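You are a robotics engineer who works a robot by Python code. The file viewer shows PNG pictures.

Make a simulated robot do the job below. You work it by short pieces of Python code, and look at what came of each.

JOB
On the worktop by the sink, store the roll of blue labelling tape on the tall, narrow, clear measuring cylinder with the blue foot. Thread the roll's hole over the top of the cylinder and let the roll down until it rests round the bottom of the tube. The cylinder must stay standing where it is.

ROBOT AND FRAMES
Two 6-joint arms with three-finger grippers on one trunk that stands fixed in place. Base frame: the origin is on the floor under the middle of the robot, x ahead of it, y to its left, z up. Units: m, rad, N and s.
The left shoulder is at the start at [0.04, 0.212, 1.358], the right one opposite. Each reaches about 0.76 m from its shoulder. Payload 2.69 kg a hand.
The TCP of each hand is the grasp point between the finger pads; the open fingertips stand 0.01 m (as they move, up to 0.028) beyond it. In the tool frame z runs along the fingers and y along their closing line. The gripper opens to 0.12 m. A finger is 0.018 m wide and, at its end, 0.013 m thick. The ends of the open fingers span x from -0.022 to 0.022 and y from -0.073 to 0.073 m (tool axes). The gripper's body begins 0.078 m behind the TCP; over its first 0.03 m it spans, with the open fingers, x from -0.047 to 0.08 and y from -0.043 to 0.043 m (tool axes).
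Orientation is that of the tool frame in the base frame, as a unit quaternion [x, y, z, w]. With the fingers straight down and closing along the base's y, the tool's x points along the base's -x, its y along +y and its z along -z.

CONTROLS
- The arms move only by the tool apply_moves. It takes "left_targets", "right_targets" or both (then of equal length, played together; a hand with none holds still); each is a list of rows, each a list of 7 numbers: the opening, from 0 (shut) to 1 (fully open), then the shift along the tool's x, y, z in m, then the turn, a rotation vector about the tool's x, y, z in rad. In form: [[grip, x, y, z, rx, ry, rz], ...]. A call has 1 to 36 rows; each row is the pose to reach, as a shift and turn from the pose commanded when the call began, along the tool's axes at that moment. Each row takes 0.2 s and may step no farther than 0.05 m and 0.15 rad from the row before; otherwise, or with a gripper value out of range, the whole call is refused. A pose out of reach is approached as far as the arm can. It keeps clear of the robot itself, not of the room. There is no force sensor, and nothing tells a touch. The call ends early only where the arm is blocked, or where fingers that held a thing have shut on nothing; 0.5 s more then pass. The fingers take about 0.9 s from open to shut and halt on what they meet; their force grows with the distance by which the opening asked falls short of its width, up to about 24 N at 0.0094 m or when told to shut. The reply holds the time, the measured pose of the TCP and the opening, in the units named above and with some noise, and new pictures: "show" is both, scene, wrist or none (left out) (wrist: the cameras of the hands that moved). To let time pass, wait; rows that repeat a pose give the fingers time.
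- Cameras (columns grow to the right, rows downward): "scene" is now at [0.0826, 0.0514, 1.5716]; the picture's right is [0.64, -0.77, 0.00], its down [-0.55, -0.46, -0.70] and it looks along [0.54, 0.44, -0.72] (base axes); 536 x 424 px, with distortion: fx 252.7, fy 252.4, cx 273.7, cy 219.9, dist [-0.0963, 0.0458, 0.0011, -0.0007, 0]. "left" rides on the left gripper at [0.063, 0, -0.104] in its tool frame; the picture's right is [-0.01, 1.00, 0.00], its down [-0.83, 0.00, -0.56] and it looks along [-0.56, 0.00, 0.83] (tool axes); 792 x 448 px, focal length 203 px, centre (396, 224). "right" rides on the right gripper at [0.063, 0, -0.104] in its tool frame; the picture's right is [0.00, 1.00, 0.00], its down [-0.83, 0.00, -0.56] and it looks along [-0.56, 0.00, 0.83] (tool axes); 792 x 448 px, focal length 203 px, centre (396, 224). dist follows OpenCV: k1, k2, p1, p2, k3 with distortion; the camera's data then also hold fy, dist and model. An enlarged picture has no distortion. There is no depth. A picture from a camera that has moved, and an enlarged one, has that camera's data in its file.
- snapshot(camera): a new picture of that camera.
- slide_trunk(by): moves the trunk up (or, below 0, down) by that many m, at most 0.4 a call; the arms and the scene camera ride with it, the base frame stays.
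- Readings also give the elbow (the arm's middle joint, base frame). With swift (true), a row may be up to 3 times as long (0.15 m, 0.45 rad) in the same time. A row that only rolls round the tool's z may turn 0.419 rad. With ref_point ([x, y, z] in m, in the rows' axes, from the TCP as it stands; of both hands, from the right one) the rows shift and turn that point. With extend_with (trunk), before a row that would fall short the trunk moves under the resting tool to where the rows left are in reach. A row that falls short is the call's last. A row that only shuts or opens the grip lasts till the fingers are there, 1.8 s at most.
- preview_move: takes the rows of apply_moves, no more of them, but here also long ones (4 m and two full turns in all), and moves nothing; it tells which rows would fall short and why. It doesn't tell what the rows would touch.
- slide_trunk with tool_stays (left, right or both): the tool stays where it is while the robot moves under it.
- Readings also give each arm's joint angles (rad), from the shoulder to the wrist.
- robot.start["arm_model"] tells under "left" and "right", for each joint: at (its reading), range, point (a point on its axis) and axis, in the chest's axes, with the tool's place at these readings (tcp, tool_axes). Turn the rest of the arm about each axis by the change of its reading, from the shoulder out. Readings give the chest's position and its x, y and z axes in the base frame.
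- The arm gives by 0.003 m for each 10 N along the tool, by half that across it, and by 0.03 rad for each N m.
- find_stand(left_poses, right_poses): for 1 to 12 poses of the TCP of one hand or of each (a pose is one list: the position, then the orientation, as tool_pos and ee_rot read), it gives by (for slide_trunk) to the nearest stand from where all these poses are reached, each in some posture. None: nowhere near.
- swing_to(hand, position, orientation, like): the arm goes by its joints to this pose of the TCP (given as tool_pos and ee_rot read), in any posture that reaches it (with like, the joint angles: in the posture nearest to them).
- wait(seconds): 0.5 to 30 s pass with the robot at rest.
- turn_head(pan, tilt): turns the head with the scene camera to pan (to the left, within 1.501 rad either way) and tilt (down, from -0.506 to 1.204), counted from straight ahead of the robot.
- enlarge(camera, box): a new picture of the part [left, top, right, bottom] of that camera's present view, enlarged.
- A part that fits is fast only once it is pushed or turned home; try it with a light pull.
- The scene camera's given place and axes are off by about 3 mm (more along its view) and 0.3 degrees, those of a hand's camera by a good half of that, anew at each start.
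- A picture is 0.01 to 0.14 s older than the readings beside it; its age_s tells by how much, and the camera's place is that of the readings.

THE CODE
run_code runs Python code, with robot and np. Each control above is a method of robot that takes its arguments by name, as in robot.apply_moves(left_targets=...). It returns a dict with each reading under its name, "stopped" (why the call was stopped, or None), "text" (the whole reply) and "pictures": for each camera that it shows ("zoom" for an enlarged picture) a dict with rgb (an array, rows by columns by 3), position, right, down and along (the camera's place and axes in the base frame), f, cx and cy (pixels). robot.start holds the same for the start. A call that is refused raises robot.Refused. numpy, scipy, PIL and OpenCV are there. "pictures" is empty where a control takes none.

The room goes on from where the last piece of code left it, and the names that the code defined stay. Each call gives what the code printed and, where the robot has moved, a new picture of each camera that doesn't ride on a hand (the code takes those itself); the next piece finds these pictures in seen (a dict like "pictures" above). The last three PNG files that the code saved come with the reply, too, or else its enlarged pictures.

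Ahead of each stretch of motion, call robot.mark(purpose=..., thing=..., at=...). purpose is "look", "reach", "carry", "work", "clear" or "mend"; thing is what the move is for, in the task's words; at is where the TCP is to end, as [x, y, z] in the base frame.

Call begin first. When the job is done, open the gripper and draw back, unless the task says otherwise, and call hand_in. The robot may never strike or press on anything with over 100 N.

Request:
begin()

```text
The code runs in /workdir/runs/start0.
time_s: 0.0
left_tool_pos: [0.3255, 0.4399, 1.418]
left_ee_rot: [0.0, 1.0, 0.001, 0.001]
left_grip_width: 0.1195
left_joint angles: [-0.117, 2.517, 0.0, 1.293, 2.517, -1.677, -0.162]
left_elbow: [0.0936, 0.3822, 1.5916]
right_tool_pos: [0.5527, -0.2127, 1.137]
right_ee_rot: [0.0, 1.0, 0.0, 0.0]
right_grip_width: 0.1199
right_joint angles: [1.211, 0.0, 0.0, 0.799, 0.0, -2.011, 0.0]
right_elbow: [0.3258, -0.2143, 1.2821]
trunk travel left (down, up): [-0.484, 0.013]
chest position: [0.0, 0.0, 1.3571]
chest axes: [[1.0, 0.0, -0.0002], [0.0, 1.0, -0.0002], [0.0002, 0.0002, 1.0]]
head pan, tilt: [0.688, 0.799]
at 0 s; pictures: scene
```

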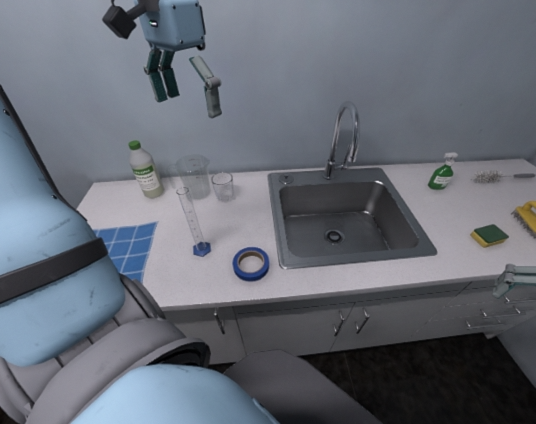

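```python
print(robot.start.keys())
print(robot.start['text'])
print(robot.start['arm_model'])
from PIL import Image
def cam(p):
    return {k:(np.round(v,4).tolist() if k!='rgb' and not isinstance(v,str) else (v if k!='rgb' else v.shape)) for k,v in p.items()}
S0=robot.start['pictures']['scene']
print(cam(S0))
r=robot.enlarge(camera='scene',box=[160,170,290,290])
Z0=r['pictures']['zoom']; print(cam(Z0))
Image.fromarray(Z0['rgb']).save('z0.png')
r=robot.snapshot(camera='left'); L0=r['pictures']['left']; print(cam(L0))
Image.fromarray(L0['rgb']).save('l0.png')
r=robot.snapshot(camera='right'); R0=r['pictures']['right']; print(cam(R0))
Image.fromarray(R0['rgb']).save('r0.png')
```

```text
dict_keys(['stopped', 'text', 'time_s', 'left_tool_pos', 'left_ee_rot', 'left_grip_width', 'left_joint angles', 'left_elbow', 'right_tool_pos', 'right_ee_rot', 'right_grip_width', 'right_joint angles', 'right_elbow', 'trunk travel left (down, up)', 'chest position', 'chest axes', 'head pan, tilt', 'pictures', 'arm_model'])
time_s: 0.0
left_tool_pos: [0.3255, 0.4399, 1.418]
left_ee_rot: [0.0, 1.0, 0.001, 0.001]
left_grip_width: 0.1195
left_joint angles: [-0.117, 2.517, 0.0, 1.293, 2.517, -1.677, -0.162]
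left_elbow: [0.0936, 0.3822, 1.5916]
right_tool_pos: [0.5527, -0.2127, 1.137]
right_ee_rot: [0.0, 1.0, 0.0, 0.0]
right_grip_width: 0.1199
right_joint angles: [1.211, 0.0, 0.0, 0.799, 0.0, -2.011, 0.0]
right_elbow: [0.3258, -0.2143, 1.2821]
trunk travel left (down, up): [-0.484, 0.013]
chest position: [0.0, 0.0, 1.3571]
chest axes: [[1.0, 0.0, -0.0002], [0.0, 1.0, -0.0002], [0.0002, 0.0002, 1.0]]
head pan, tilt: [0.688, 0.799]
{'left': {'at': [-0.11694, 2.51659, 0.0, 1.29381, 2.51659, -1.67744, -0.16214], 'range': [[-1.15192, 2.96706], [-0.40143, 2.56563], [0.0, 0.0], [0.03491, 2.51327], [-2.86234, 2.86234], [-2.00713, 2.00713], [-3.00197, 3.00197]], 'point': [[0.0397, 0.1472, 0.0001], [0.0397, 0.2119, 0.0001], [0.0481, 0.2633, 0.071], [0.095, 0.3833, 0.233], [0.165, 0.4112, 0.2637], [0.3243, 0.4371, 0.2812], [0.3244, 0.4372, 0.2262]], 'axis': [[0.0, -1.0, -0.0002], [0.9932, 0.0, -0.1165], [0.0, 0.0, 0.0], [-0.0682, 0.811, -0.581], [-0.9812, -0.16, -0.1081], [0.161, -0.987, -0.0007], [-0.0016, -0.001, 1.0]], 'slides': [False, False, False, False, False, False, False], 'tcp': [0.3247, 0.4374, 0.0608], 'tool_axes': [[-1.0, 0.0004, -0.0016], [0.0004, 1.0, 0.001], [0.0016, 0.001, -1.0]]}, 'right': {'at': [1.21108, 0.0, 0.0, 0.79849, 0.00017, -2.0101, -0.00017], 'range': [[-1.15192, 2.96706], [-0.40143, 2.56563], [0.0, 0.0], [0.03491, 2.51327], [-2.86234, 2.86234], [-2.00713, 2.00713], [-3.00197, 3.00197]], 'point': [[0.0397, -0.1476, 0.0001], [0.0397, -0.2123, 0.0001], [0.1221, -0.2123, -0.0309], [0.3239, -0.2123, -0.0771], [0.4049, -0.2123, -0.0697], [0.5519, -0.2123, -0.0007], [0.5519, -0.2123, -0.0557]], 'axis': [[0.0, -1.0, -0.0002], [-0.3519, 0.0001, -0.9361], [0.0, 0.0, 0.0], [-0.0001, -1.0, -0.0001], [0.9052, -0.0001, 0.425], [0.0, -1.0, -0.0002], [-0.0003, 0.0002, -1.0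]], 'slides': [False, False, False, False, False, False, False], 'tcp': [0.5518, -0.2122, -0.2211], 'tool_axes': [[-1.0, -0.0002, 0.0003], [-0.0002, 1.0, 0.0002], [-0.0003, 0.0002, -1.0]]}}
{'position': [0.0826, 0.0514, 1.5716], 'right': [0.635, -0.7725, 0.0], 'down': [-0.5537, -0.4551, -0.6973], 'along': [0.5387, 0.4428, -0.7168], 'f': 252.7, 'cx': 273.7, 'cy': 219.9, 'fy': 252.4, 'dist': [-0.0963, 0.0458, 0.0011, -0.0007, 0.0], 'model': 'radial', 'age_s': 0.041, 'rgb': (424, 536, 3)}
{'position': [0.0826, 0.0514, 1.5716], 'right': [0.635, -0.7725, 0.0], 'down': [-0.5537, -0.4551, -0.6973], 'along': [0.5387, 0.4428, -0.7168], 'f': 866.6, 'cx': 439.1, 'cy': 175.1, 'age_s': 0.041, 'rgb': (421, 536, 3)}
{'position': [0.2606, 0.439, 1.5235], 'right': [0.0047, 1.0, 0.0009], 'down': [0.8308, -0.0043, 0.5566], 'along': [0.5566, -0.0019, -0.8308], 'f': 203.3, 'cx': 396.0, 'cy': 224.0, 'age_s': 0.035, 'rgb': (448, 792, 3)}
{'position': [0.4895, -0.2117, 1.2428], 'right': [-0.0056, 1.0, 0.0019], 'down': [0.8313, 0.0036, 0.5558], 'along': [0.5558, 0.0048, -0.8313], 'f': 203.3, 'cx': 396.0, 'cy': 224.0, 'age_s': 0.049, 'rgb': (448, 792, 3)}
at 0 s; pictures: z0.png, l0.png, r0.png
```

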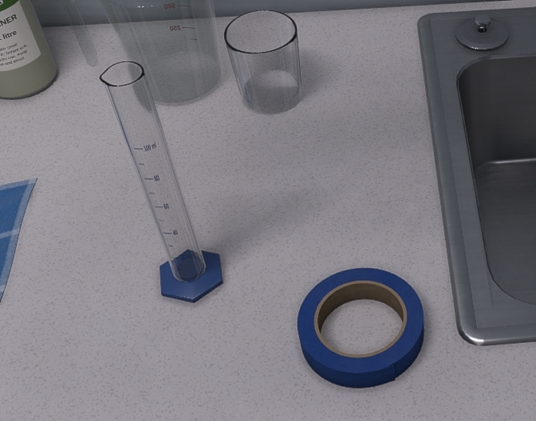

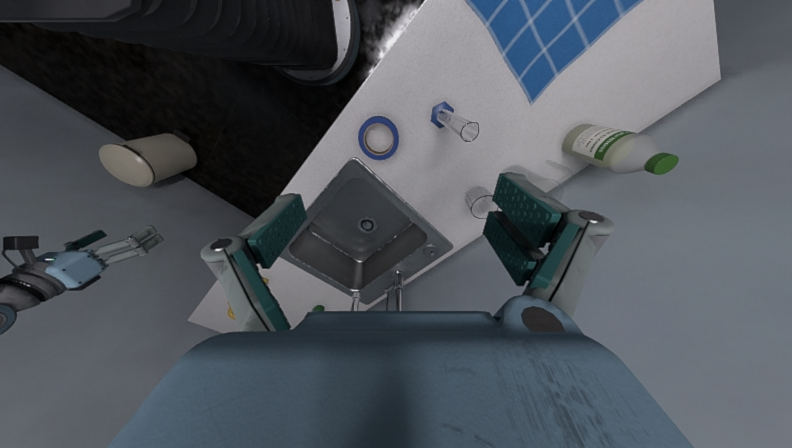

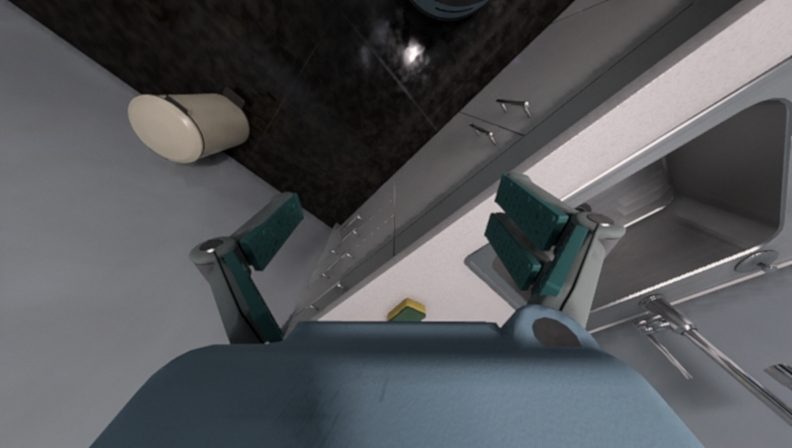

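```python
def zoom(c,box,name):
    r=robot.enlarge(camera=c,box=box); p=r['pictures']['zoom']; Image.fromarray(p['rgb']).save(name); print(name,cam(p)); return p
Zt=zoom('scene',[222,240,282,288],'zt.png')
Zc=zoom('scene',[150,180,250,260],'zc.png')
Zl=zoom('left',[350,90,490,170],'zl.png')
```

```text
zt.png {'position': [0.0826, 0.0514, 1.5716], 'right': [0.635, -0.7725, 0.0], 'down': [-0.5537, -0.4551, -0.6973], 'along': [0.5387, 0.4428, -0.7168], 'f': 2185.3, 'cx': 457.1, 'cy': -174.1, 'age_s': 0.041, 'rgb': (421, 536, 3)}
zc.png {'position': [0.0826, 0.0514, 1.5716], 'right': [0.635, -0.7725, 0.0], 'down': [-0.5537, -0.4551, -0.6973], 'along': [0.5387, 0.4428, -0.7168], 'f': 1299.9, 'cx': 654.3, 'cy': 210.5, 'age_s': 0.041, 'rgb': (421, 536, 3)}
zl.png {'position': [0.2606, 0.439, 1.5235], 'right': [0.0047, 1.0, 0.0009], 'down': [0.8308, -0.0043, 0.5566], 'along': [0.5566, -0.0019, -0.8308], 'f': 1138.3, 'cx': 261.6, 'cy': 750.4, 'age_s': 0.035, 'rgb': (448, 792, 3)}
at 0 s; pictures: zt.png, zc.png, zl.png
```

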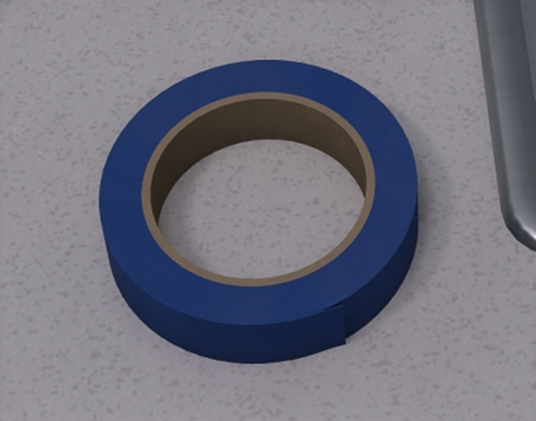

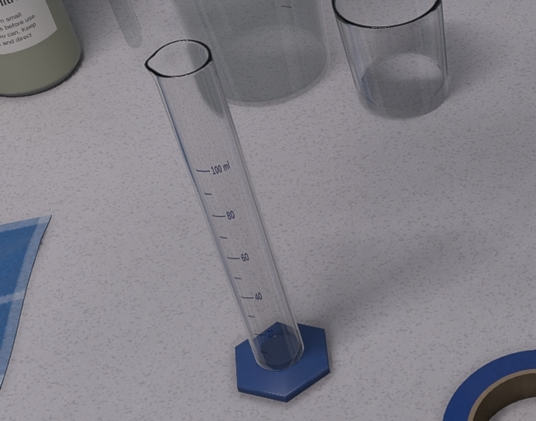

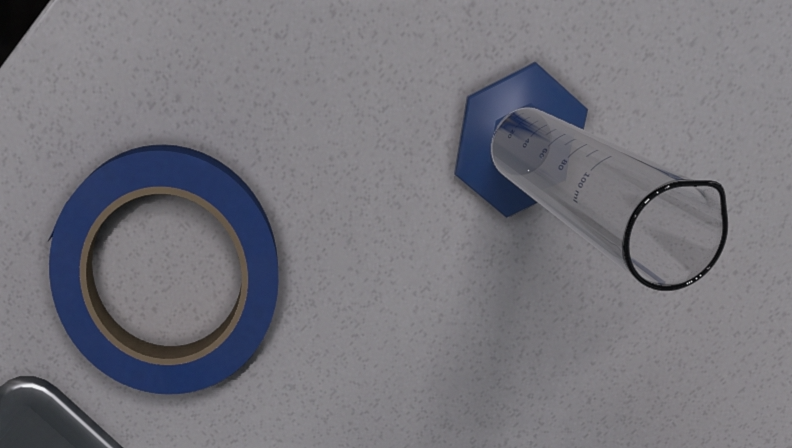

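```python
def ray(p,u,v):
    d=np.array(p['along'])+np.array(p['right'])*(u-p['cx'])/p['f']+np.array(p['down'])*(v-p['cy'])/p.get('fy',p['f'])
    return np.array(p['position'],float),d/np.linalg.norm(d)
def tri(*rs):
    A=np.zeros((3,3));b=np.zeros(3)
    for o,d in rs:
        M=np.eye(3)-np.outer(d,d);A+=M;b+=M@o
    x=np.linalg.solve(A,b)
    return x,[np.linalg.norm(np.cross(x-o,d)) for o,d in rs]
def onz(p,u,v,z):
    o,d=ray(p,u,v);return o+d*(z-o[2])/d[2]
def proj(p,X):
    X=np.array(X)-np.array(p['position']);z=X@np.array(p['along'])
    return np.stack([p['cx']+p['f']*(X@np.array(p['right']))/z,p['cy']+p.get('fy',p['f'])*(X@np.array(p['down']))/z],-1)
np.set_printoptions(precision=4,suppress=True)
print('tape top',tri(ray(Zt,258.5,189),ray(Zl,164,275.5)))
print('cyl top',tri(ray(Zc,182,58),ray(Zl,674,236)))
print('spout',tri(ray(Zc,146,64),ray(Zl,722,184)))
print('foot',tri(ray(Zc,281,357),ray(Zl,522,140)))
for a,b in [((289,396),(467,98)),((237,386),(536,63)),((235,347),(588,110)),((325,329),(508,216)),((330,367),(456,175))]:
    print(tri(ray(Zc,*a),ray(Zl,*b)))
```

```text
tape top (array([0.3803, 0.3899, 0.9287]), [np.float64(0.002638292480155145), np.float64(0.0026382924801552758)])
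cyl top (array([0.3248, 0.5612, 1.1556]), [np.float64(0.002270612090746205), np.float64(0.0022706120907463032)])
spout (array([0.3111, 0.5728, 1.1546]), [np.float64(0.0023591732521500274), np.float64(0.0023591732521500916)])
foot (array([0.3241, 0.5621, 0.911 ]), [np.float64(0.002922150805130735), np.float64(0.0029221508051306164)])
(array([0.3069, 0.5339, 0.9116]), [np.float64(0.003389896227829056), np.float64(0.0033898962278289596)])
(array([0.2921, 0.5647, 0.9116]), [np.float64(0.002408106025270468), np.float64(0.0024081060252704855)])
(array([0.3114, 0.592 , 0.91  ]), [np.float64(0.002433833685882408), np.float64(0.0024338336858823664)])
(array([0.3578, 0.5596, 0.9088]), [np.float64(0.003099177721174275), np.float64(0.003099177721174226)])
(array([0.339 , 0.5321, 0.9103]), [np.float64(0.0028500801362883), np.float64(0.0028500801362882702)])
at 0 s; pictures: none, as the robot has not moved
```

```python
from scipy.optimize import least_squares
def circ(P):
    P=np.array(P)[:,:2]
    A=np.c_[2*P,np.ones(len(P))];s=np.linalg.lstsq(A,(P**2).sum(1),rcond=None)[0]
    r=np.sqrt(s[2]+s[0]**2+s[1]**2);return s[:2],r,np.std(np.linalg.norm(P-s[:2],axis=1))
z=0.9287
print('outer scene',circ([onz(Zt,*q,z) for q in [(99,200),(268,60),(418,185),(250,325),(140,107),(380,280)]]))
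print('core outer scene',circ([onz(Zt,*q,z) for q in [(141,195),(265,92),(376,186),(252,287)]]))
print('core inner scene',circ([onz(Zt,*q,z) for q in [(150,195),(265,98),(367,186),(252,279)]]))
print('outer left',circ([onz(Zl,*q,z) for q in [(49,268),(162,151),(278,275),(166,394)]]))
print('core outer left',circ([onz(Zl,*q,z) for q in [(80,272),(162,186),(248,275),(166,365)]]))
print('core inner left',circ([onz(Zl,*q,z) for q in [(86,272),(162,194),(242,275),(166,359)]]))
for zz in [0.9,0.904,0.908]:
    print(zz,onz(Zt,268,139,zz),onz(Zt,265,98,z),onz(Zt,252,363,zz),onz(Zt,250,325,z))
print('cyl rim',circ([onz(Zl,*q,1.1556) for q in [(623,245),(665,291),(640,200),(715,262),(672,181)]]))
print('cyl rim',circ([onz(Zc,*q,1.1556) for q in [(212,54),(190,39),(175,77),(200,69),(165,45)]]))
for n,q in dict(glass=(271,95),beaker=(180,78),bottle=(15,70),sinkcorner=(465,340),cloth=(37,178)).items(): print(n,onz(Z0,*q,0.904))
print('edge',onz(L0,368,75,0.904),onz(L0,420,5,0.904),onz(L0,290,185,0.904))
print('wall',onz(L0,720,78,0.904),onz(L0,440,265,0.904))
```

```text
outer scene (array([0.384 , 0.3896]), np.float64(0.05675509157778675), np.float64(0.0007821340086191941))
core outer scene (array([0.384 , 0.3899]), np.float64(0.04143761825091602), np.float64(2.2945074052926654e-05))
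core inner scene (array([0.3841, 0.3901]), np.float64(0.03838224797121013), np.float64(8.035277241187317e-05))
outer left (array([0.3796, 0.3908]), np.float64(0.056230888292189474), np.float64(2.8962471463151225e-06))
core outer left (array([0.3796, 0.391 ]), np.float64(0.041386084831332375), np.float64(8.137172918322823e-05))
core inner left (array([0.3798, 0.391 ]), np.float64(0.03831369762028746), np.float64(6.593341444407272e-05))
0.9 [0.4152 0.4169 0.9   ] [0.4137 0.4146 0.9287] [0.342  0.3565 0.9   ] [0.341  0.3538 0.9287]
0.904 [0.4132 0.4147 0.904 ] [0.4137 0.4146 0.9287] [0.3404 0.3547 0.904 ] [0.341  0.3538 0.9287]
0.908 [0.4112 0.4125 0.908 ] [0.4137 0.4146 0.9287] [0.3389 0.3528 0.908 ] [0.341  0.3538 0.9287]
cyl rim (array([0.3228, 0.5625]), np.float64(0.015439946054922127), np.float64(0.00014985170415377015))
cyl rim (array([0.3269, 0.5609]), np.float64(0.014964435446268564), np.float64(0.00017742323254908541))
glass [0.5602 0.701  0.904 ]
beaker [0.5121 0.809  0.904 ]
bottle [0.3942 0.9764 0.904 ]
sinkcorner [0.4381 0.3132 0.904 ]
cloth [0.3075 0.7938 0.904 ]
edge [0.2341 0.3708 0.904 ] [0.1143 0.4913 0.904 ] [0.5213 0.094  0.904 ]
wall [0.2442 1.2429 0.904 ] [0.886  0.6233 0.904 ]
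at 0 s; pictures: none, as the robot has not moved
```

```python
Zg=zoom('scene',[90,0,250,126],'zg.png')
Zn=zoom('scene',[110,130,250,240],'zn.png')
Zr=zoom('left',[0,200,200,330],'zr.png')
```

```text
zg.png {'position': [0.0826, 0.0514, 1.5716], 'right': [0.635, -0.7725, 0.0], 'down': [-0.5537, -0.4551, -0.6973], 'along': [0.5387, 0.4428, -0.7168], 'f': 775.8, 'cx': 601.5, 'cy': 713.8, 'age_s': 0.041, 'rgb': (421, 536, 3)}
zn.png {'position': [0.0826, 0.0514, 1.5716], 'right': [0.635, -0.7725, 0.0], 'down': [-0.5537, -0.4551, -0.6973], 'along': [0.5387, 0.4428, -0.7168], 'f': 922.7, 'cx': 622.5, 'cy': 344.5, 'age_s': 0.041, 'rgb': (421, 536, 3)}
zr.png {'position': [0.2606, 0.439, 1.5235], 'right': [0.0047, 1.0, 0.0009], 'down': [0.8308, -0.0043, 0.5566], 'along': [0.5566, -0.0019, -0.8308], 'f': 700.5, 'cx': 1364.7, 'cy': 82.7, 'age_s': 0.035, 'rgb': (448, 792, 3)}
at 0 s; pictures: zg.png, zn.png, zr.png
```

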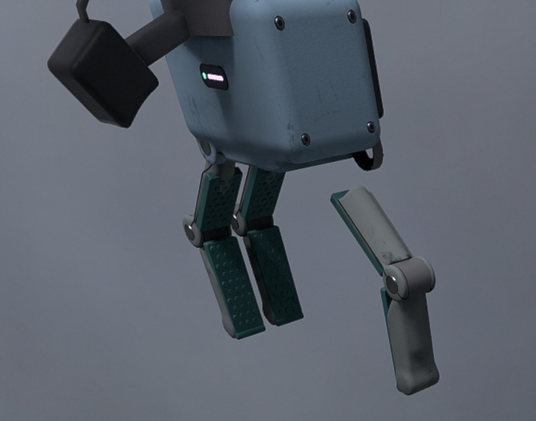

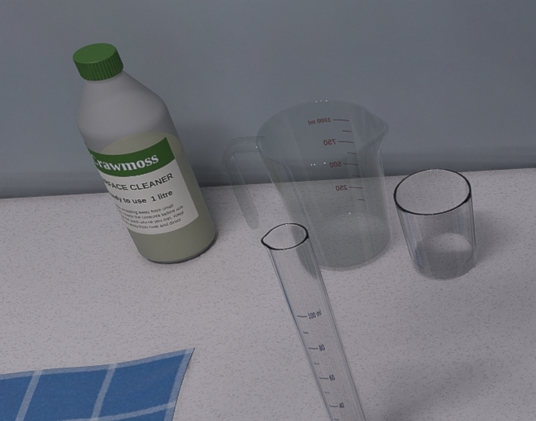

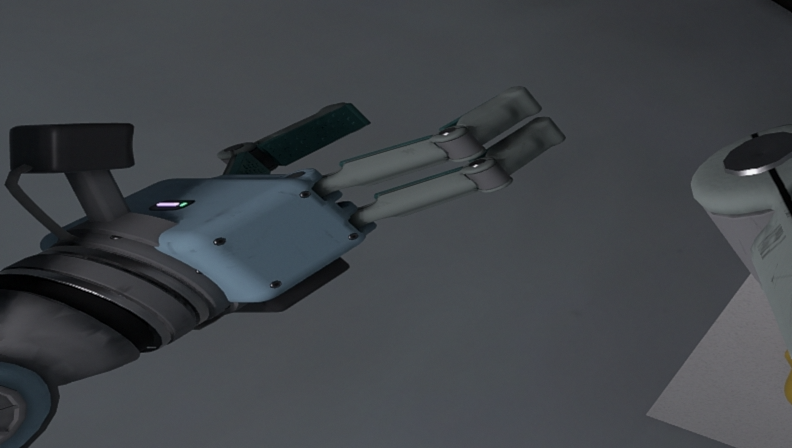

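```python
import cv2
from scipy.spatial.transform import Rotation as Rot
st=robot.start
def pose(r,h='left'): return np.array(r[h+'_tool_pos'],float),Rot.from_quat(r[h+'_ee_rot']).as_matrix()
def drawbox(img,p,P,R,xs,ys,zs,col):
    import itertools
    C=list(itertools.product(xs,ys,zs))
    for i,a in enumerate(C):
        for b in C[i+1:]:
            if sum(x!=y for x,y in zip(a,b))==1:
                u=proj(p,P+R@np.array(a));v=proj(p,P+R@np.array(b))
                cv2.line(img,tuple(int(x) for x in u),tuple(int(x) for x in v),col,1,cv2.LINE_AA)
for p,h,n in [(Zg,'left','o1.png'),(Zr,'right','o2.png')]:
    img=np.clip(p['rgb'].astype(float)*1.6,0,255).astype(np.uint8).copy();P,R=pose(st,h)
    drawbox(img,p,P,R,[-0.047,0.035],[-0.043,0.043],[-0.078,-0.15],(255,0,0))
    drawbox(img,p,P,R,[-0.022,0.022],[-0.073,0.073],[0.01,0.0101],(255,255,0))
    u=proj(p,P+R@np.array([0.063,0,-0.104]));cv2.circle(img,tuple(int(x) for x in u),3,(0,255,0),-1)
    Image.fromarray(img).resize((img.shape[1]*3//2,img.shape[0]*3//2)).save(n)
```

```text
at 0 s; pictures: o1.png, o2.png
```

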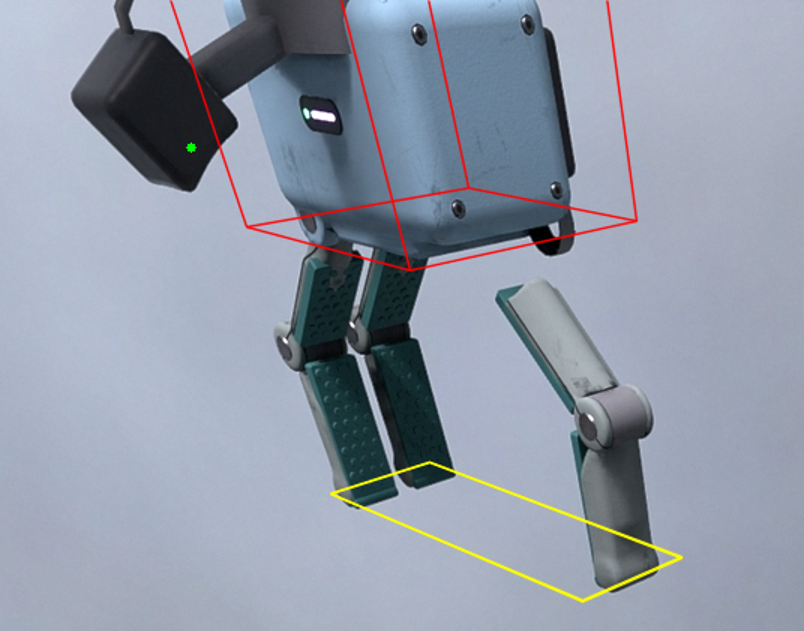

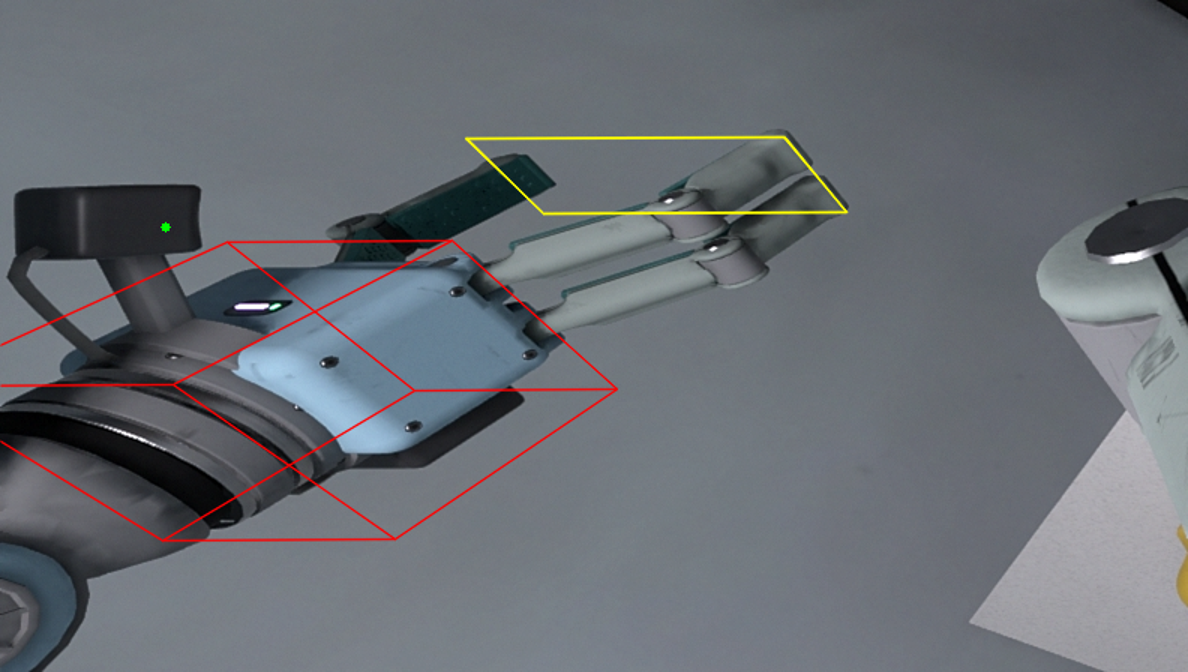

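```python
M=st['arm_model']['left']
AT=np.array(M['at']);RG=np.array(M['range']);PT=np.array(M['point']);AX=np.array(M['axis'])
IDX=[0,1,3,4,5,6]
def fk(q,cz=1.3571,pts=False):
    R=np.eye(3);t=np.zeros(3);J=[]
    for i in range(7):
        J.append(R@PT[i]+t+[0,0,cz])
        if i==2: continue
        Ri=Rot.from_rotvec(AX[i]/np.linalg.norm(AX[i])*(q[i]-AT[i])).as_matrix()
        t=t+R@(PT[i]-Ri@PT[i]);R=R@Ri
    P=R@np.array(M['tcp'])+t+[0,0,cz];Rt=R@np.array(M['tool_axes']).T
    return (P,Rt,np.array(J)) if pts else (P,Rt)
def ik(P,R,q0,cz=1.3571):
    def f(x):
        q=np.zeros(7);q[IDX]=x;p,r=fk(q,cz)
        return np.r_[p-P,0.3*Rot.from_matrix(r@R.T).as_rotvec()]
    x0=np.clip(np.array(q0)[IDX],RG[IDX,0]+1e-4,RG[IDX,1]-1e-4)
    s=least_squares(f,x0,bounds=(RG[IDX,0],RG[IDX,1]),max_nfev=60)
    q=np.zeros(7);q[IDX]=s.x;return q,np.linalg.norm(s.fun)
def ori(psi,th):
    psi,th=np.radians([psi,th]);a=np.array([np.cos(psi),np.sin(psi),0]);k=np.array([0,0,1.])
    z=a*np.sin(th)-k*np.cos(th);x=a*np.cos(th)+k*np.sin(th)
    return np.c_[x,np.cross(z,x),z]
TAPE=np.array([0.381,0.3905,0.904]);CYL=np.array([0.324,0.562,0.904])
def tcp_for(c,R,h=0): return c+R[:,1]*0.0473+[0,0,0.016+h]-R[:,2]*0.025
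q0=np.array(st['left_joint angles'])
for th in [35,-35]:
  for psi in ([60,75,90,105,120,135] if th>0 else [165,180,210,240]):
    R=ori(psi,th)
    out=[]
    for c,h in [(TAPE,0),(TAPE,0.28),(CYL,0.28),(CYL,0)]:
        best=min((ik(tcp_for(c,R,h),R,[0.6,0.3,0,1.3,0,-1.2,s]) for s in (-2,0,2)),key=lambda t:t[1])
        out.append((np.round(best[0][IDX],2).tolist(),round(float(best[1]),3)))
    print(th,psi);[print('   ',o) for o in out]
```

```text
35 60
    ([0.17, 0.12, 1.71, -0.41, -1.56, -2.16], 0.0)
    ([0.61, -0.18, 2.13, -1.01, -2.01, -2.82], 0.078)
    ([0.37, 1.33, 2.04, 0.88, -1.91, -1.85], 0.0)
    ([-0.06, 0.75, 1.65, 0.19, -1.31, -1.96], 0.0)
35 75
    ([0.3, 0.09, 1.53, -0.5, -1.64, -1.93], 0.0)
    ([0.67, -0.13, 1.94, -1.05, -2.01, -2.56], 0.082)
    ([0.41, 1.24, 1.96, 0.74, -2.01, -1.75], 0.026)
    ([0.12, 0.64, 1.51, 0.06, -1.46, -1.85], 0.0)
35 90
    ([0.44, 0.1, 1.31, -0.53, -1.71, -1.7], 0.0)
    ([0.79, -0.01, 1.63, -0.97, -2.01, -2.22], 0.095)
    ([0.39, 1.26, 1.89, 0.72, -2.01, -1.58], 0.056)
    ([0.29, 0.58, 1.3, -0.05, -1.54, -1.73], 0.0)
35 105
    ([0.59, 0.13, 1.06, -0.5, -1.75, -1.45], 0.0)
    ([1.48, 0.15, 0.37, -0.65, -2.01, -1.65], 0.085)
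    ([1.1, 0.63, 1.01, -0.37, -2.01, -2.05], 0.058)
    ([0.47, 0.54, 1.03, -0.14, -1.57, -1.57], 0.0)
35 120
    ([0.76, 0.16, 0.73, -0.44, -1.74, -1.2], 0.0)
    ([1.64, 0.18, 0.03, -0.61, -1.96, -1.35], 0.058)
    ([1.27, 0.61, 0.73, -0.5, -2.01, -1.85], 0.04)
    ([0.73, 0.52, 0.6, -0.22, -1.49, -1.4], 0.0)
35 135
    ([1.01, 0.21, 0.21, -0.39, -1.58, -0.92], 0.005)
    ([1.63, 0.24, 0.03, -0.57, -2.01, -1.16], 0.037)
    ([-0.99, 2.49, 0.87, 2.21, -1.46, -1.08], 0.0)
    ([0.94, 0.54, 0.21, -0.27, -1.39, -1.2], 0.018)
-35 165
    ([-0.24, 0.97, 1.59, 1.17, -0.76, -0.35], 0.0)
    ([0.22, 1.57, 1.85, 1.63, -1.24, 0.02], 0.036)
    ([0.27, 1.57, 0.9, 1.9, -1.49, -0.94], 0.036)
    ([-0.01, 1.07, 0.72, 1.89, -0.97, -1.37], 0.0)
-35 180
    ([-0.34, 0.97, 1.76, 0.78, -0.75, 0.23], 0.0)
    ([0.24, 1.57, 2.05, 1.4, -1.32, 0.51], 0.042)
    ([0.32, 1.57, 0.97, 1.75, -1.46, -0.62], 0.065)
    ([-0.42, 1.19, 1.09, 2.01, -0.56, -0.94], 0.0)
-35 210
    ([-0.31, 0.73, 1.98, 0.23, -1.16, 0.89], 0.0)
    ([0.22, 1.57, 2.38, 1.14, -1.59, 1.3], 0.013)
    ([0.35, 1.57, 1.47, 1.32, -1.54, 0.4], 0.097)
    ([-0.79, 1.37, 1.54, 0.48, -0.35, 1.29], 0.0)
-35 240
    ([-0.12, 0.37, 1.99, -0.18, -1.59, 1.12], 0.0)
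    ([0.31, 1.38, 2.48, 1.07, -2.01, 1.74], 0.044)
    ([0.23, 1.57, 1.94, 1.06, -1.8, 1.33], 0.068)
    ([-0.52, 1.13, 1.75, 0.36, -1.02, 1.56], 0.0)
at 0 s; pictures: none, as the robot has not moved
```

```python
import time
def rv(a,t):
    K=np.array([[0,-a[2],a[1]],[a[2],0,-a[0]],[-a[1],a[0],0]]);return np.eye(3)+np.sin(t)*K+(1-np.cos(t))*K@K
AXN=[a/np.linalg.norm(a) if np.linalg.norm(a)>0 else a for a in AX]
TCP0=np.array(M['tcp']);TA0=np.array(M['tool_axes']).T
def fk(q,cz=1.3571,pts=False):
    R=np.eye(3);t=np.array([0,0,cz],float);J=[];A=[]
    for i in range(7):
        J.append(R@PT[i]+t);A.append(R@AXN[i])
        if i==2: continue
        Ri=rv(AXN[i],q[i]-AT[i]);t=t+R@(PT[i]-Ri@PT[i]);R=R@Ri
    P=R@TCP0+t;Rt=R@TA0
    return (P,Rt,np.array(J),np.array(A)) if pts else (P,Rt)
def ik(P,R,q0,cz=1.3571,n=40,lim=True):
    q=np.array(q0,float)
    for it in range(n):
        p,r,J,A=fk(q,cz,True)
        e=np.r_[P-p,0.3*Rot.from_matrix(R@r.T).as_rotvec()]
        if np.linalg.norm(e)<2e-4:break
        Jm=np.r_[np.cross(A[IDX],p-J[IDX]).T,0.3*A[IDX].T]
        dq=Jm.T@np.linalg.solve(Jm@Jm.T+1e-4*np.eye(6),e)
        q[IDX]+=dq*min(1,0.4/np.abs(dq).max())
        if lim:q=np.clip(q,RG[:,0],RG[:,1])
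    return q,np.linalg.norm(e)
def marg(q): return np.minimum(q-RG[:,0],RG[:,1]-q)[IDX].min()
t0=time.time()
res=[]
for br,seed in [('up',[-0.5,2.4,0,1.3,2.4,-1.3,0]),('dn',[0.3,0.6,0,1.6,0,-1.3,0])]:
 for th in [35,45,-35]:
  for psi in range(0,360,15):
   R=ori(psi,th)
   for cz in ([1.357,1.25,1.15,1.05] if br=='up' else [1.365]):
    qs=[];ok=True;q=np.array(seed,float);q[6]=np.clip(np.radians(psi-190),-2.8,2.8)
    for c,h in [(TAPE,0),(CYL,0),(CYL,0.275)]:
        q,e=ik(tcp_for(c,R,h),R,q,cz)
        if e>1e-3: ok=False;break
        qs.append(q)
    if ok: print(br,th,psi,cz,round(min(marg(q) for q in qs),2),[np.round(q[IDX],2).tolist() for q in qs])
print(time.time()-t0)
```

```text
up -35 150 1.25 0.35 [[-0.26, 1.36, 1.67, 1.67, -0.79, -0.59], [0.08, 1.27, 0.77, 1.91, -1.28, -1.43], [-0.15, 1.93, 0.71, 2.51, -1.57, -1.28]]
dn 35 60 1.365 0.47 [[0.16, 0.11, 1.69, -0.41, -1.53, -2.14], [-0.05, 0.73, 1.63, 0.17, -1.29, -1.97], [-0.05, 1.78, 2.04, 1.12, -1.43, -1.54]]
dn 45 60 1.365 0.32 [[0.1, 0.02, 1.66, -0.66, -1.36, -2.08], [-0.12, 0.63, 1.66, -0.11, -1.21, -1.89], [-0.03, 1.63, 2.19, 0.82, -1.6, -1.46]]
2.552539587020874
at 0 s; pictures: none, as the robot has not moved
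```

```python
P00,R00,J00,A00=fk(np.zeros(7),0,True)
print(P00,R00,J00,A00,sep='\n')
SH=np.array([0.0397,0.2119,0]);U=J00[3]-SH;F=J00[5]-J00[3];U[1]=0;F[1]=0;LT=np.linalg.norm(P00-J00[5]);print(U,F,LT)
A0=np.round(A00);R0r=np.round(R00)
E=np.linspace(0.0,2.9,2901);DD=np.array([np.linalg.norm(U+rv(A0[3],e)@F) for e in E]);im=DD.argmax()
wrap=lambda a:(a+np.pi)%(2*np.pi)-np.pi
def aik(P,R,cz,br):
    W=P-R[:,2]*LT-SH-[0,0,cz];d=np.linalg.norm(W)
    if d>DD[im] or d<DD[-1]: return None
    e=np.interp(-d,-DD[im:],E[im:]);v=U+rv(A0[3],e)@F
    s=W[1]/(-v[2])
    if abs(s)>1:return None
    j2=np.arcsin(s) if br=='dn' else np.pi-np.arcsin(s)
    w=rv(A0[1],j2)@v
    j1=wrap(np.arctan2(W[2],W[0])-np.arctan2(w[2],w[0]))
    Rw=(rv(A0[0],j1)@rv(A0[1],j2)@rv(A0[3],e)).T@R@R0r.T
    a,b,c=Rot.from_matrix(Rw).as_euler('ZYZ')
    return np.array([j1,j2,0,e,a*A0[4][2],b*A0[5][1],c*A0[6][2]])
print(aik(*pose(st),1.3571,'up'),q0)
def fmt(q): return '        none' if q is None else ('%s m%.2f'%(np.round(q[IDX],1).tolist(),marg(q)))
for th in [35,45,-35]:
  print('theta',th)
  for name,c,h in [('tape',TAPE,0),('top',CYL,0.272),('bot',CYL,0)]:
    for br in ['dn','up']:
      for cz in [1.365,1.25,1.15,1.05]:
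        ok=[]
        for psi in range(0,360,10):
            R=ori(psi,th);q=aik(tcp_for(c,R,h),R,cz,br)
            if q is not None and marg(q)>0.05: ok.append(psi)
        if ok:print('  ',name,br,cz,ok)
```

```text
[ 0.0399  0.212  -0.7522]
[[-1.     -0.0001  0.0003]
 [-0.0001  1.      0.0001]
 [-0.0003  0.0001 -1.    ]]
[[ 0.0397  0.1472  0.0001]
 [ 0.0397  0.2119  0.0001]
 [ 0.0398  0.212  -0.0879]
 [ 0.0675  0.212  -0.293 ]
 [ 0.0397  0.212  -0.3695]
 [ 0.0397  0.2119 -0.5318]
 [ 0.0398  0.212  -0.5868]]
[[ 0.     -1.     -0.0002]
 [ 1.     -0.      0.0002]
 [ 0.      0.      0.    ]
 [-0.0001 -1.     -0.0001]
 [-0.0003 -0.0001  1.    ]
 [ 0.     -1.     -0.0001]
 [-0.0003 -0.0001  1.    ]]
[ 0.0278  0.     -0.293 ] [-0.0278  0.     -0.2388] 0.2204005678933481
[-0.1228  2.5147  0.      1.2809  2.5139 -1.6811 -0.1698] [-0.117  2.517  0.     1.293  2.517 -1.677 -0.162]
theta 35
   tape dn 1.365 [0, 10, 20, 30, 40, 50, 60, 70, 80, 90, 100, 110, 120, 250, 260, 270, 280, 290, 300, 310, 320, 330]
   tape dn 1.25 [0, 10, 20, 30, 40, 50, 60, 270, 280, 290, 350]
   tape dn 1.15 [10, 270, 280]
   tape dn 1.05 [0, 280]
   tape up 1.25 [0, 10, 290, 350]
   tape up 1.15 [10, 20, 270, 280]
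   tape up 1.05 [0, 10, 20, 260, 270, 280]
   top dn 1.365 [60]
   top up 1.365 [60, 70, 80, 90, 100, 110, 120, 130, 140]
   top up 1.25 [50, 60, 70, 80, 90, 100, 110, 300]
   top up 1.15 [10, 20, 30, 40, 50, 60, 70, 310, 320, 330, 340, 350]
   top up 1.05 [0, 30, 340, 350]
   bot dn 1.365 [10, 20, 30, 40, 50, 60, 70, 80, 90, 100, 110, 120, 310, 320, 330, 340, 350]
   bot dn 1.25 [50, 60, 70, 80, 90, 100, 110, 120, 130, 140, 290, 300]
   bot dn 1.15 [60, 70]
   bot up 1.25 [50, 60, 70, 80, 90]
   bot up 1.15 [60, 70, 80, 90, 100, 110, 120, 130]
   bot up 1.05 [60, 70, 80, 90, 100, 110, 120, 130, 140, 290]
theta 45
   tape dn 1.365 [0, 10, 20, 30, 40, 50, 60, 70, 80, 90, 100, 110, 270, 280, 290, 300, 310, 320, 330, 340]
   tape dn 1.25 [0, 10, 20, 30, 40, 50, 60, 70, 80, 90, 270, 280, 290]
   tape dn 1.15 [270, 280]
   tape dn 1.05 [280]
   tape up 1.25 [0]
   tape up 1.15 [280]
   tape up 1.05 [280]
   top dn 1.365 [60]
   top up 1.365 [60, 70, 80, 90, 100]
   top up 1.25 [60, 70, 80, 90, 300]
   top up 1.15 [30, 40, 50, 60, 70, 310, 320]
   top up 1.05 [20, 30, 40, 330, 340, 350]
   bot dn 1.365 [0, 10, 20, 30, 40, 50, 60, 70, 80, 90, 100, 110, 320, 330, 340, 350]
   bot dn 1.25 [50, 60, 70, 80, 90, 100, 110, 120, 130, 300]
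   bot dn 1.15 [60]
   bot dn 1.05 [60]
   bot up 1.25 [50, 60, 70]
   bot up 1.15 [60, 70, 80, 90, 100]
   bot up 1.05 [60, 70, 80, 90, 100]
theta -35
   tape dn 1.365 [110, 120, 130, 140, 150, 160, 170, 180, 190, 200, 210, 220, 230, 240, 250, 260, 270, 280, 340]
   tape dn 1.25 [80, 90, 100, 110, 120, 130, 140, 150, 210, 220, 230]
   tape dn 1.15 [110, 120, 130, 220]
   tape dn 1.05 [130, 140]
   tape up 1.25 [150, 210, 220, 230]
   tape up 1.15 [130, 220, 230, 240]
   tape up 1.05 [130, 140, 220, 230]
   top dn 1.365 [140]
   top dn 1.25 [160]
   top up 1.365 [280, 290, 300, 310, 320, 330, 340, 350]
   top up 1.25 [150, 160, 270, 280, 290, 300, 310, 320]
   top up 1.15 [160, 170, 180, 190, 200, 210, 220, 230, 240, 250, 260, 270, 280, 290]
   top up 1.05 [190, 200, 210, 220, 230, 240, 250]
   bot dn 1.365 [160, 170, 180, 190, 200, 210, 220, 230, 240, 250, 260, 270, 280, 290, 300, 310, 320, 330]
   bot dn 1.25 [150, 270]
   bot dn 1.15 [140]
   bot up 1.25 [270, 280, 290, 300]
   bot up 1.15 [280, 290, 300, 310, 320, 330, 340]
   bot up 1.05 [0, 140, 280, 290, 300, 310, 320, 330, 340, 350]
at 0 s; pictures: none, as the robot has not moved
```

```python
Rc=np.c_[[0,1,0],[-0.831,0,-0.556],[-0.556,0,0.831]]
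for p,h,n in [(Zg,'left','o1.png'),(Zr,'right','o2.png')]:
    img=np.clip(p['rgb'].astype(float)*1.8,0,255).astype(np.uint8).copy();P,R=pose(st,h)
    drawbox(img,p,P,R,[-0.028,0.028],[-0.043,0.043],[-0.082,-0.15],(255,0,0))
    drawbox(img,p,P+R@[0.063,0,-0.104],R@Rc,[-0.016,0.016],[-0.012,0.012],[0,-0.026],(0,255,0))
    Image.fromarray(img).resize((img.shape[1]*3//2,img.shape[0]*3//2)).save(n)
for th in [32,35,38]:
  for psi in [54,57,60,63,66]:
    R=ori(psi,th)
    print(th,psi,[ (None if q is None else np.round(q[[1,5]],2).tolist()) for q in [aik(tcp_for(CYL+0.005*R[:,1],R,h),R,1.357,'dn') for h in [0.275,0.265,0.24,0.2,0.15,0.1]]])
R=ori(60,35)
for back in [0.06,0.12]:
  Pg=tcp_for(TAPE,R)-back*R[:,2];q1=aik(Pg,R,1.357,'dn');print(Pg,q1)
  for s in np.linspace(0,1,11):
    p,r,J,A=fk(q0+(q1-q0)*s,pts=True);print(round(s,1),p,r[:,2],J[5],J[3])
```

```text
32 54 [None, None, None, None, [1.33, -1.46], [1.12, -1.45]]
32 57 [[1.34, -1.88], [1.36, -1.82], [1.41, -1.7], [1.38, -1.6], [1.23, -1.57], [1.07, -1.52]]
32 60 [[1.23, -1.99], [1.25, -1.95], [1.28, -1.84], [1.26, -1.73], [1.16, -1.65], [1.02, -1.57]]
32 63 [[1.16, -2.07], [1.17, -2.03], [1.19, -1.94], [1.18, -1.82], [1.1, -1.72], [0.98, -1.62]]
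32 66 [[1.1, -2.13], [1.11, -2.09], [1.12, -2.01], [1.11, -1.89], [1.04, -1.77], [0.94, -1.66]]
35 54 [None, None, None, None, [1.34, -1.44], [1.11, -1.44]]
35 57 [[1.4, -1.8], [1.44, -1.74], [1.51, -1.6], [1.41, -1.56], [1.23, -1.56], [1.05, -1.51]]
35 60 [[1.26, -1.95], [1.28, -1.91], [1.3, -1.81], [1.27, -1.71], [1.15, -1.64], [1.0, -1.57]]
35 63 [[1.17, -2.05], [1.19, -2.01], [1.2, -1.92], [1.18, -1.81], [1.08, -1.71], [0.95, -1.62]]
35 66 [[1.1, -2.11], [1.11, -2.08], [1.12, -2.0], [1.1, -1.88], [1.02, -1.77], [0.91, -1.66]]
38 54 [None, None, None, None, [1.33, -1.45], [1.09, -1.44]]
38 57 [[1.5, -1.7], None, None, [1.43, -1.55], [1.21, -1.56], [1.03, -1.5]]
38 60 [[1.29, -1.92], [1.31, -1.88], [1.32, -1.79], [1.27, -1.71], [1.13, -1.65], [0.97, -1.56]]
38 63 [[1.18, -2.03], [1.19, -1.99], [1.2, -1.91], [1.17, -1.81], [1.06, -1.71], [0.93, -1.61]]
38 66 [[1.1, -2.1], [1.11, -2.07], [1.12, -1.99], [1.09, -1.88], [1.0, -1.77], [0.89, -1.66]]
[0.3976 0.3246 0.9896] [ 0.163   0.014   0.      1.9424 -0.5146 -1.7447 -2.2795]
0.0 [0.3249 0.4374 1.4181] [ 0.0027  0.0011 -1.    ] [0.3243 0.4371 1.6385] [0.095  0.3832 1.5902]
0.1 [0.2991 0.5062 1.3517] [-0.073   0.0446 -0.9963] [0.3151 0.4963 1.5713] [0.0841 0.4368 1.542 ]
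0.2 [0.2799 0.5532 1.2769] [-0.1296  0.0922 -0.9873] [0.3085 0.5328 1.4945] [0.0751 0.4763 1.4817]
0.3 [0.2711 0.5783 1.1993] [-0.1549  0.1466 -0.977 ] [0.3052 0.5459 1.4146] [0.0694 0.4994 1.4132]
0.4 [0.2744 0.5819 1.1247] [-0.1422  0.2056 -0.9682] [0.3057 0.5365 1.3381] [0.0674 0.5046 1.3411]
0.5 [0.2892 0.5655 1.0588] [-0.0922  0.2644 -0.96  ] [0.3094 0.5072 1.2704] [0.0695 0.4915 1.2699]
0.6 [0.3129 0.5319 1.0071] [-0.0123  0.3184 -0.9479] [0.3155 0.4617 1.216 ] [0.0754 0.461  1.2043]
0.7 [0.341  0.4854 0.9738] [ 0.0835  0.3662 -0.9268] [0.3225 0.4047 1.1781] [0.0841 0.4149 1.1487]
0.8 [0.3681 0.4316 0.9609] [ 0.1771  0.4099 -0.8948] [0.329  0.3413 1.1581] [0.0946 0.3563 1.1066]
0.9 [0.3885 0.3764 0.9674] [ 0.2502  0.453  -0.8557] [0.3334 0.2766 1.156 ] [0.1054 0.2886 1.0806]
1.0 [0.3977 0.3246 0.9897] [ 0.2871  0.4968 -0.819 ] [0.3344 0.2152 1.1702] [0.1147 0.2161 1.0725]
[0.3804 0.2948 1.0388] [ 0.1954 -0.1396  0.      2.1258 -0.6981 -1.8839 -2.4624]
0.0 [0.3249 0.4374 1.4181] [ 0.0027  0.0011 -1.    ] [0.3243 0.4371 1.6385] [0.095  0.3832 1.5902]
0.1 [0.2938 0.5066 1.3459] [-0.0974  0.0449 -0.9942] [0.3152 0.4967 1.5651] [0.0832 0.4396 1.5387]
0.2 [0.2722 0.551  1.2665] [-0.1669  0.097  -0.9812] [0.309  0.5296 1.4827] [0.0739 0.4801 1.4738]
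0.3 [0.2646 0.571  1.1863] [-0.1904  0.1598 -0.9686] [0.3065 0.5357 1.3998] [0.0685 0.5017 1.4002]
0.4 [0.2722 0.5676 1.112 ] [-0.1616  0.2275 -0.9603] [0.3078 0.5174 1.3236] [0.0678 0.503  1.3235]
0.5 [0.2931 0.5429 1.0506] [-0.0856  0.291  -0.9529] [0.3119 0.4788 1.2606] [0.0718 0.4839 1.2492]
0.6 [0.3222 0.5012 1.008 ] [ 0.0219  0.3444 -0.9386] [0.3173 0.4253 1.2149] [0.0799 0.4457 1.1828]
0.7 [0.3525 0.4489 0.988 ] [ 0.1373  0.3883 -0.9112] [0.3222 0.3633 1.1888] [0.0909 0.3911 1.1293]
0.8 [0.3764 0.3933 0.9899] [ 0.234   0.4277 -0.8731] [0.3248 0.2991 1.1824] [0.1032 0.3239 1.0924]
0.9 [0.3871 0.3408 1.0093] [ 0.2888  0.4655 -0.8366] [0.3235 0.2382 1.1937] [0.1147 0.2488 1.0749]
1.0 [0.3805 0.2948 1.0389] [ 0.2871  0.4968 -0.819 ] [0.3172 0.1853 1.2194] [0.1234 0.1712 1.0779]
at 0 s; pictures: o1.png, o2.png
```

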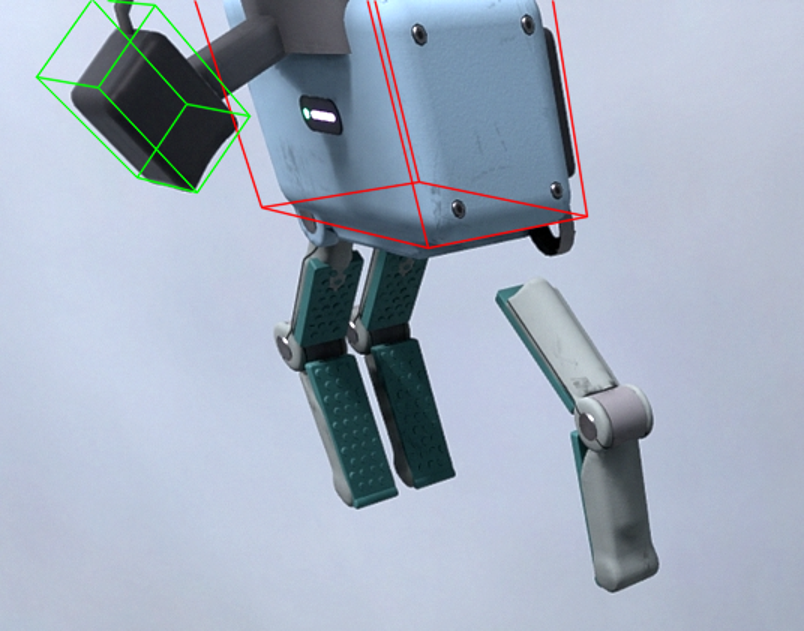

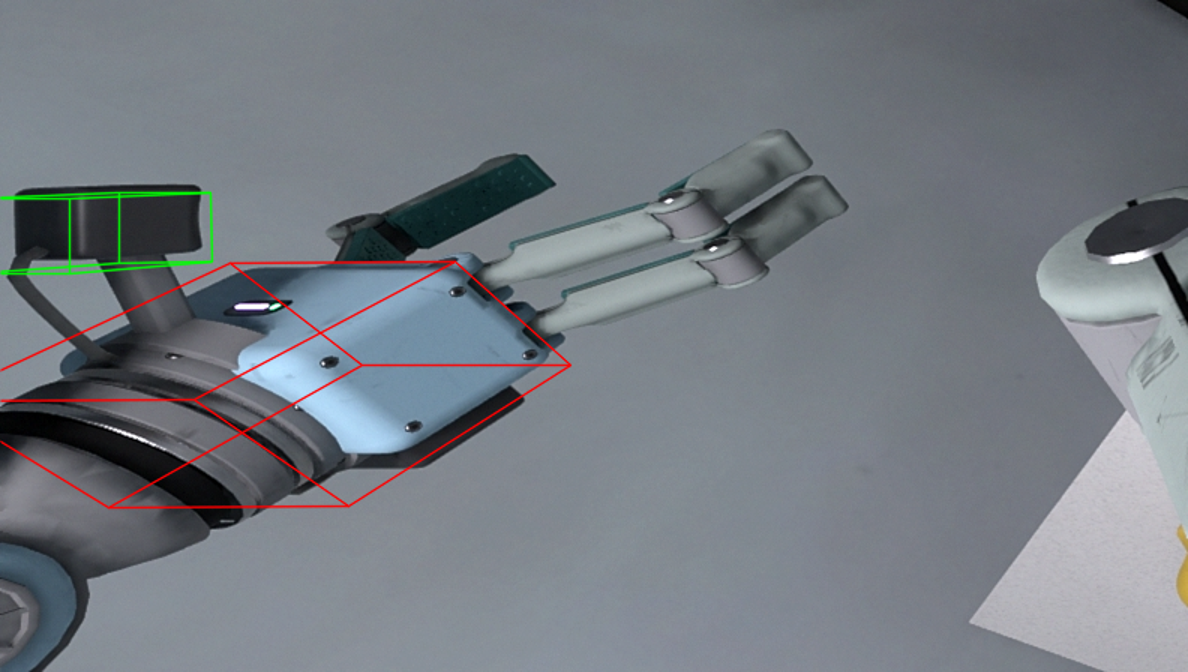

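```python
def good(q): return q is not None and marg(q)>0.04 and q[1]<1.42
for th in [35,45,55]:
  for f,h in [(0,0.05),(0.05,0.1),(0.15,0.16),(0.3,0.22),(0.5,0.265),(0.75,0.27),(1,0.265)]:
    c=TAPE+(CYL-TAPE)*f
    ok=[]
    for psi in range(0,130,2):
        R=ori(psi,th);q=aik(tcp_for(c,R,h),R,1.357,'dn')
        if good(q): ok.append((psi,q))
    print(th,f,h,[o[0] for o in ok][:1],[o[0] for o in ok][-1:],fmt(ok[len(ok)//2][1]) if ok else '')
```

```text
35 0 0.05 [0] [128] [0.2, 0.1, 1.8, -0.4, -1.8, -2.2] m0.25
35 0.05 0.1 [0] [74] [0.1, 0.4, 2.2, -0.0, -1.8, -2.4] m0.18
35 0.15 0.16 [10] [32] [0.1, 0.9, 2.4, 0.5, -1.8, -2.3] m0.14
35 0.3 0.22 [22] [30] [0.2, 1.1, 2.4, 0.8, -1.8, -2.1] m0.13
35 0.5 0.265 [34] [36] [0.4, 1.2, 2.3, 0.9, -1.9, -2.0] m0.12
35 0.75 0.27 [48] [50] [0.4, 1.2, 2.2, 0.9, -2.0, -1.9] m0.05
35 1 0.265 [60] [62] [0.3, 1.3, 2.0, 0.8, -1.9, -1.8] m0.08
45 0 0.05 [0] [126] [0.2, 0.0, 1.8, -0.7, -1.6, -2.2] m0.41
45 0.05 0.1 [0] [102] [0.1, 0.1, 2.1, -0.5, -1.7, -2.4] m0.32
45 0.15 0.16 [12] [70] [0.1, 0.4, 2.3, -0.2, -1.9, -2.5] m0.11
45 0.3 0.22 [] [] 
45 0.5 0.265 [38] [40] [0.3, 1.1, 2.4, 0.6, -1.9, -1.9] m0.06
45 0.75 0.27 [50] [52] [0.3, 1.2, 2.3, 0.6, -2.0, -1.8] m0.05
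45 1 0.265 [62] [64] [0.3, 1.2, 2.2, 0.6, -2.0, -1.8] m0.05
55 0 0.05 [0] [116] [0.0, -0.1, 1.8, -0.9, -1.3, -2.2] m0.34
55 0.05 0.1 [0] [124] [0.1, -0.1, 2.0, -0.9, -1.5, -2.3] m0.35
55 0.15 0.16 [28] [98] [0.2, 0.0, 2.1, -0.8, -1.7, -2.4] m0.30
55 0.3 0.22 [46] [80] [0.4, 0.2, 2.2, -0.7, -1.9, -2.5] m0.07
55 0.5 0.265 [] [] 
55 0.75 0.27 [50] [52] [0.1, 1.1, 2.4, 0.3, -1.9, -1.8] m0.06
55 1 0.265 [60] [64] [0.1, 1.2, 2.3, 0.4, -1.9, -1.7] m0.11
at 0 s; pictures: none, as the robot has not moved
```

```python
for th in [35,-35]:
 for cz in [1.15,1.08,1.0,0.96,0.9]:
  for psi in ([0,10,20,30,40] if th>0 else [190,200,210,220,230]):
    R=ori(psi,th);q=aik(tcp_for(TAPE,R),R,cz,'up')
    if q is not None and marg(q)>0.05: print(th,cz,psi,fmt(q))
def rows_for(poses,P0,R0,grips):
    return [[float(g),*(R0.T@(P-P0)).tolist(),*Rot.from_matrix(R0.T@R).as_rotvec().tolist()] for (P,R),g in zip(poses,grips)]
P0,R0=pose(st)
R=ori(35,35);Pm=tcp_for(TAPE+(CYL-TAPE)*0.5,R,0.265);qm=aik(Pm,R,1.357,'dn');print(Pm,qm)
ps=[fk(q0+(qm-q0)*s) for s in np.linspace(0,1,21)[1:]]
for p,r in ps[::2]:print(p,r[:,2])
R=ori(30,35)
ps+= [(tcp_for(TAPE+(CYL-TAPE)*0.15,R,0.15),R),(tcp_for(TAPE,R,0.03),R)]
r=robot.preview_move(left_targets=rows_for(ps,P0,R0,[1]*len(ps)));print(r)
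```

```text
35 1.15 10 [-0.5, 2.1, 2.4, 0.7, -0.8, -1.4] m0.06
35 1.15 20 [-0.6, 2.4, 2.4, 0.6, -0.8, -0.9] m0.08
35 1.08 10 [-0.1, 2.1, 2.4, 1.1, -0.8, -1.7] m0.07
35 1.08 20 [-0.3, 2.4, 2.4, 1.1, -0.7, -1.3] m0.09
35 1.0 0 [0.2, 2.1, 2.3, 1.7, -0.9, -2.3] m0.20
35 1.0 10 [0.1, 2.3, 2.3, 1.6, -0.8, -2.0] m0.18
35 0.96 0 [0.2, 2.3, 2.2, 1.9, -0.9, -2.5] m0.29
35 0.96 10 [0.2, 2.4, 2.2, 1.9, -0.8, -2.2] m0.12
35 0.9 0 [0.3, 2.5, 2.1, 2.3, -0.9, -2.7] m0.11
-35 1.15 220 [-0.3, 1.8, 2.4, 0.9, -1.3, 1.8] m0.07
-35 1.15 230 [-0.5, 2.2, 2.4, 0.9, -1.1, 2.3] m0.07
-35 1.08 220 [0.0, 1.9, 2.4, 1.2, -1.4, 1.7] m0.08
-35 1.08 230 [-0.2, 2.2, 2.4, 1.2, -1.1, 2.1] m0.07
-35 1.0 210 [0.4, 1.9, 2.3, 1.5, -1.4, 1.2] m0.22
-35 1.0 220 [0.2, 2.2, 2.3, 1.5, -1.2, 1.5] m0.19
-35 1.0 230 [0.1, 2.4, 2.3, 1.6, -1.1, 1.8] m0.17
-35 0.96 190 [0.6, 1.7, 2.1, 1.6, -1.5, 0.6] m0.44
-35 0.96 200 [0.4, 1.9, 2.1, 1.6, -1.4, 0.9] m0.37
-35 0.96 210 [0.3, 2.1, 2.2, 1.6, -1.3, 1.2] m0.31
-35 0.96 220 [0.2, 2.3, 2.2, 1.7, -1.2, 1.4] m0.26
-35 0.96 230 [0.1, 2.5, 2.2, 1.8, -1.1, 1.6] m0.07
-35 0.9 190 [0.4, 2.2, 1.9, 2.0, -1.2, 0.5] m0.41
-35 0.9 200 [0.4, 2.2, 2.0, 1.9, -1.2, 0.7] m0.32
-35 0.9 210 [0.3, 2.4, 2.0, 1.9, -1.2, 1.0] m0.21
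-35 0.9 220 [0.3, 2.5, 2.1, 1.9, -1.1, 1.2] m0.07
[0.3679 0.4293 1.2055] [ 0.3243  1.2755  0.      2.3163  0.9591 -1.8348 -1.9549]
[0.3125 0.4514 1.4007] [-0.0353  0.0118 -0.9993]
[0.2912 0.4744 1.3658] [-0.0986  0.0391 -0.9944]
[0.2761 0.4909 1.3316] [-0.1401  0.0758 -0.9872]
[0.2681 0.5016 1.2988] [-0.1544  0.1215 -0.9805]
[0.2677 0.5065 1.2685] [-0.1376  0.1731 -0.9753]
[0.2749 0.5054 1.2418] [-0.0876  0.2255 -0.9703]
[0.289  0.4983 1.2203] [-0.0046  0.2726 -0.9621]
[0.3087 0.4851 1.2054] [ 0.1079  0.3087 -0.945 ]
[0.332  0.4662 1.1986] [ 0.2436  0.3295 -0.9122]
[0.3563 0.4425 1.2009] [ 0.3934  0.3332 -0.8569]
{'stopped': None, 'text': 'every row is in reach', 'every row is in reach': '', 'pictures': {}}
at 0 s; pictures: scene
```

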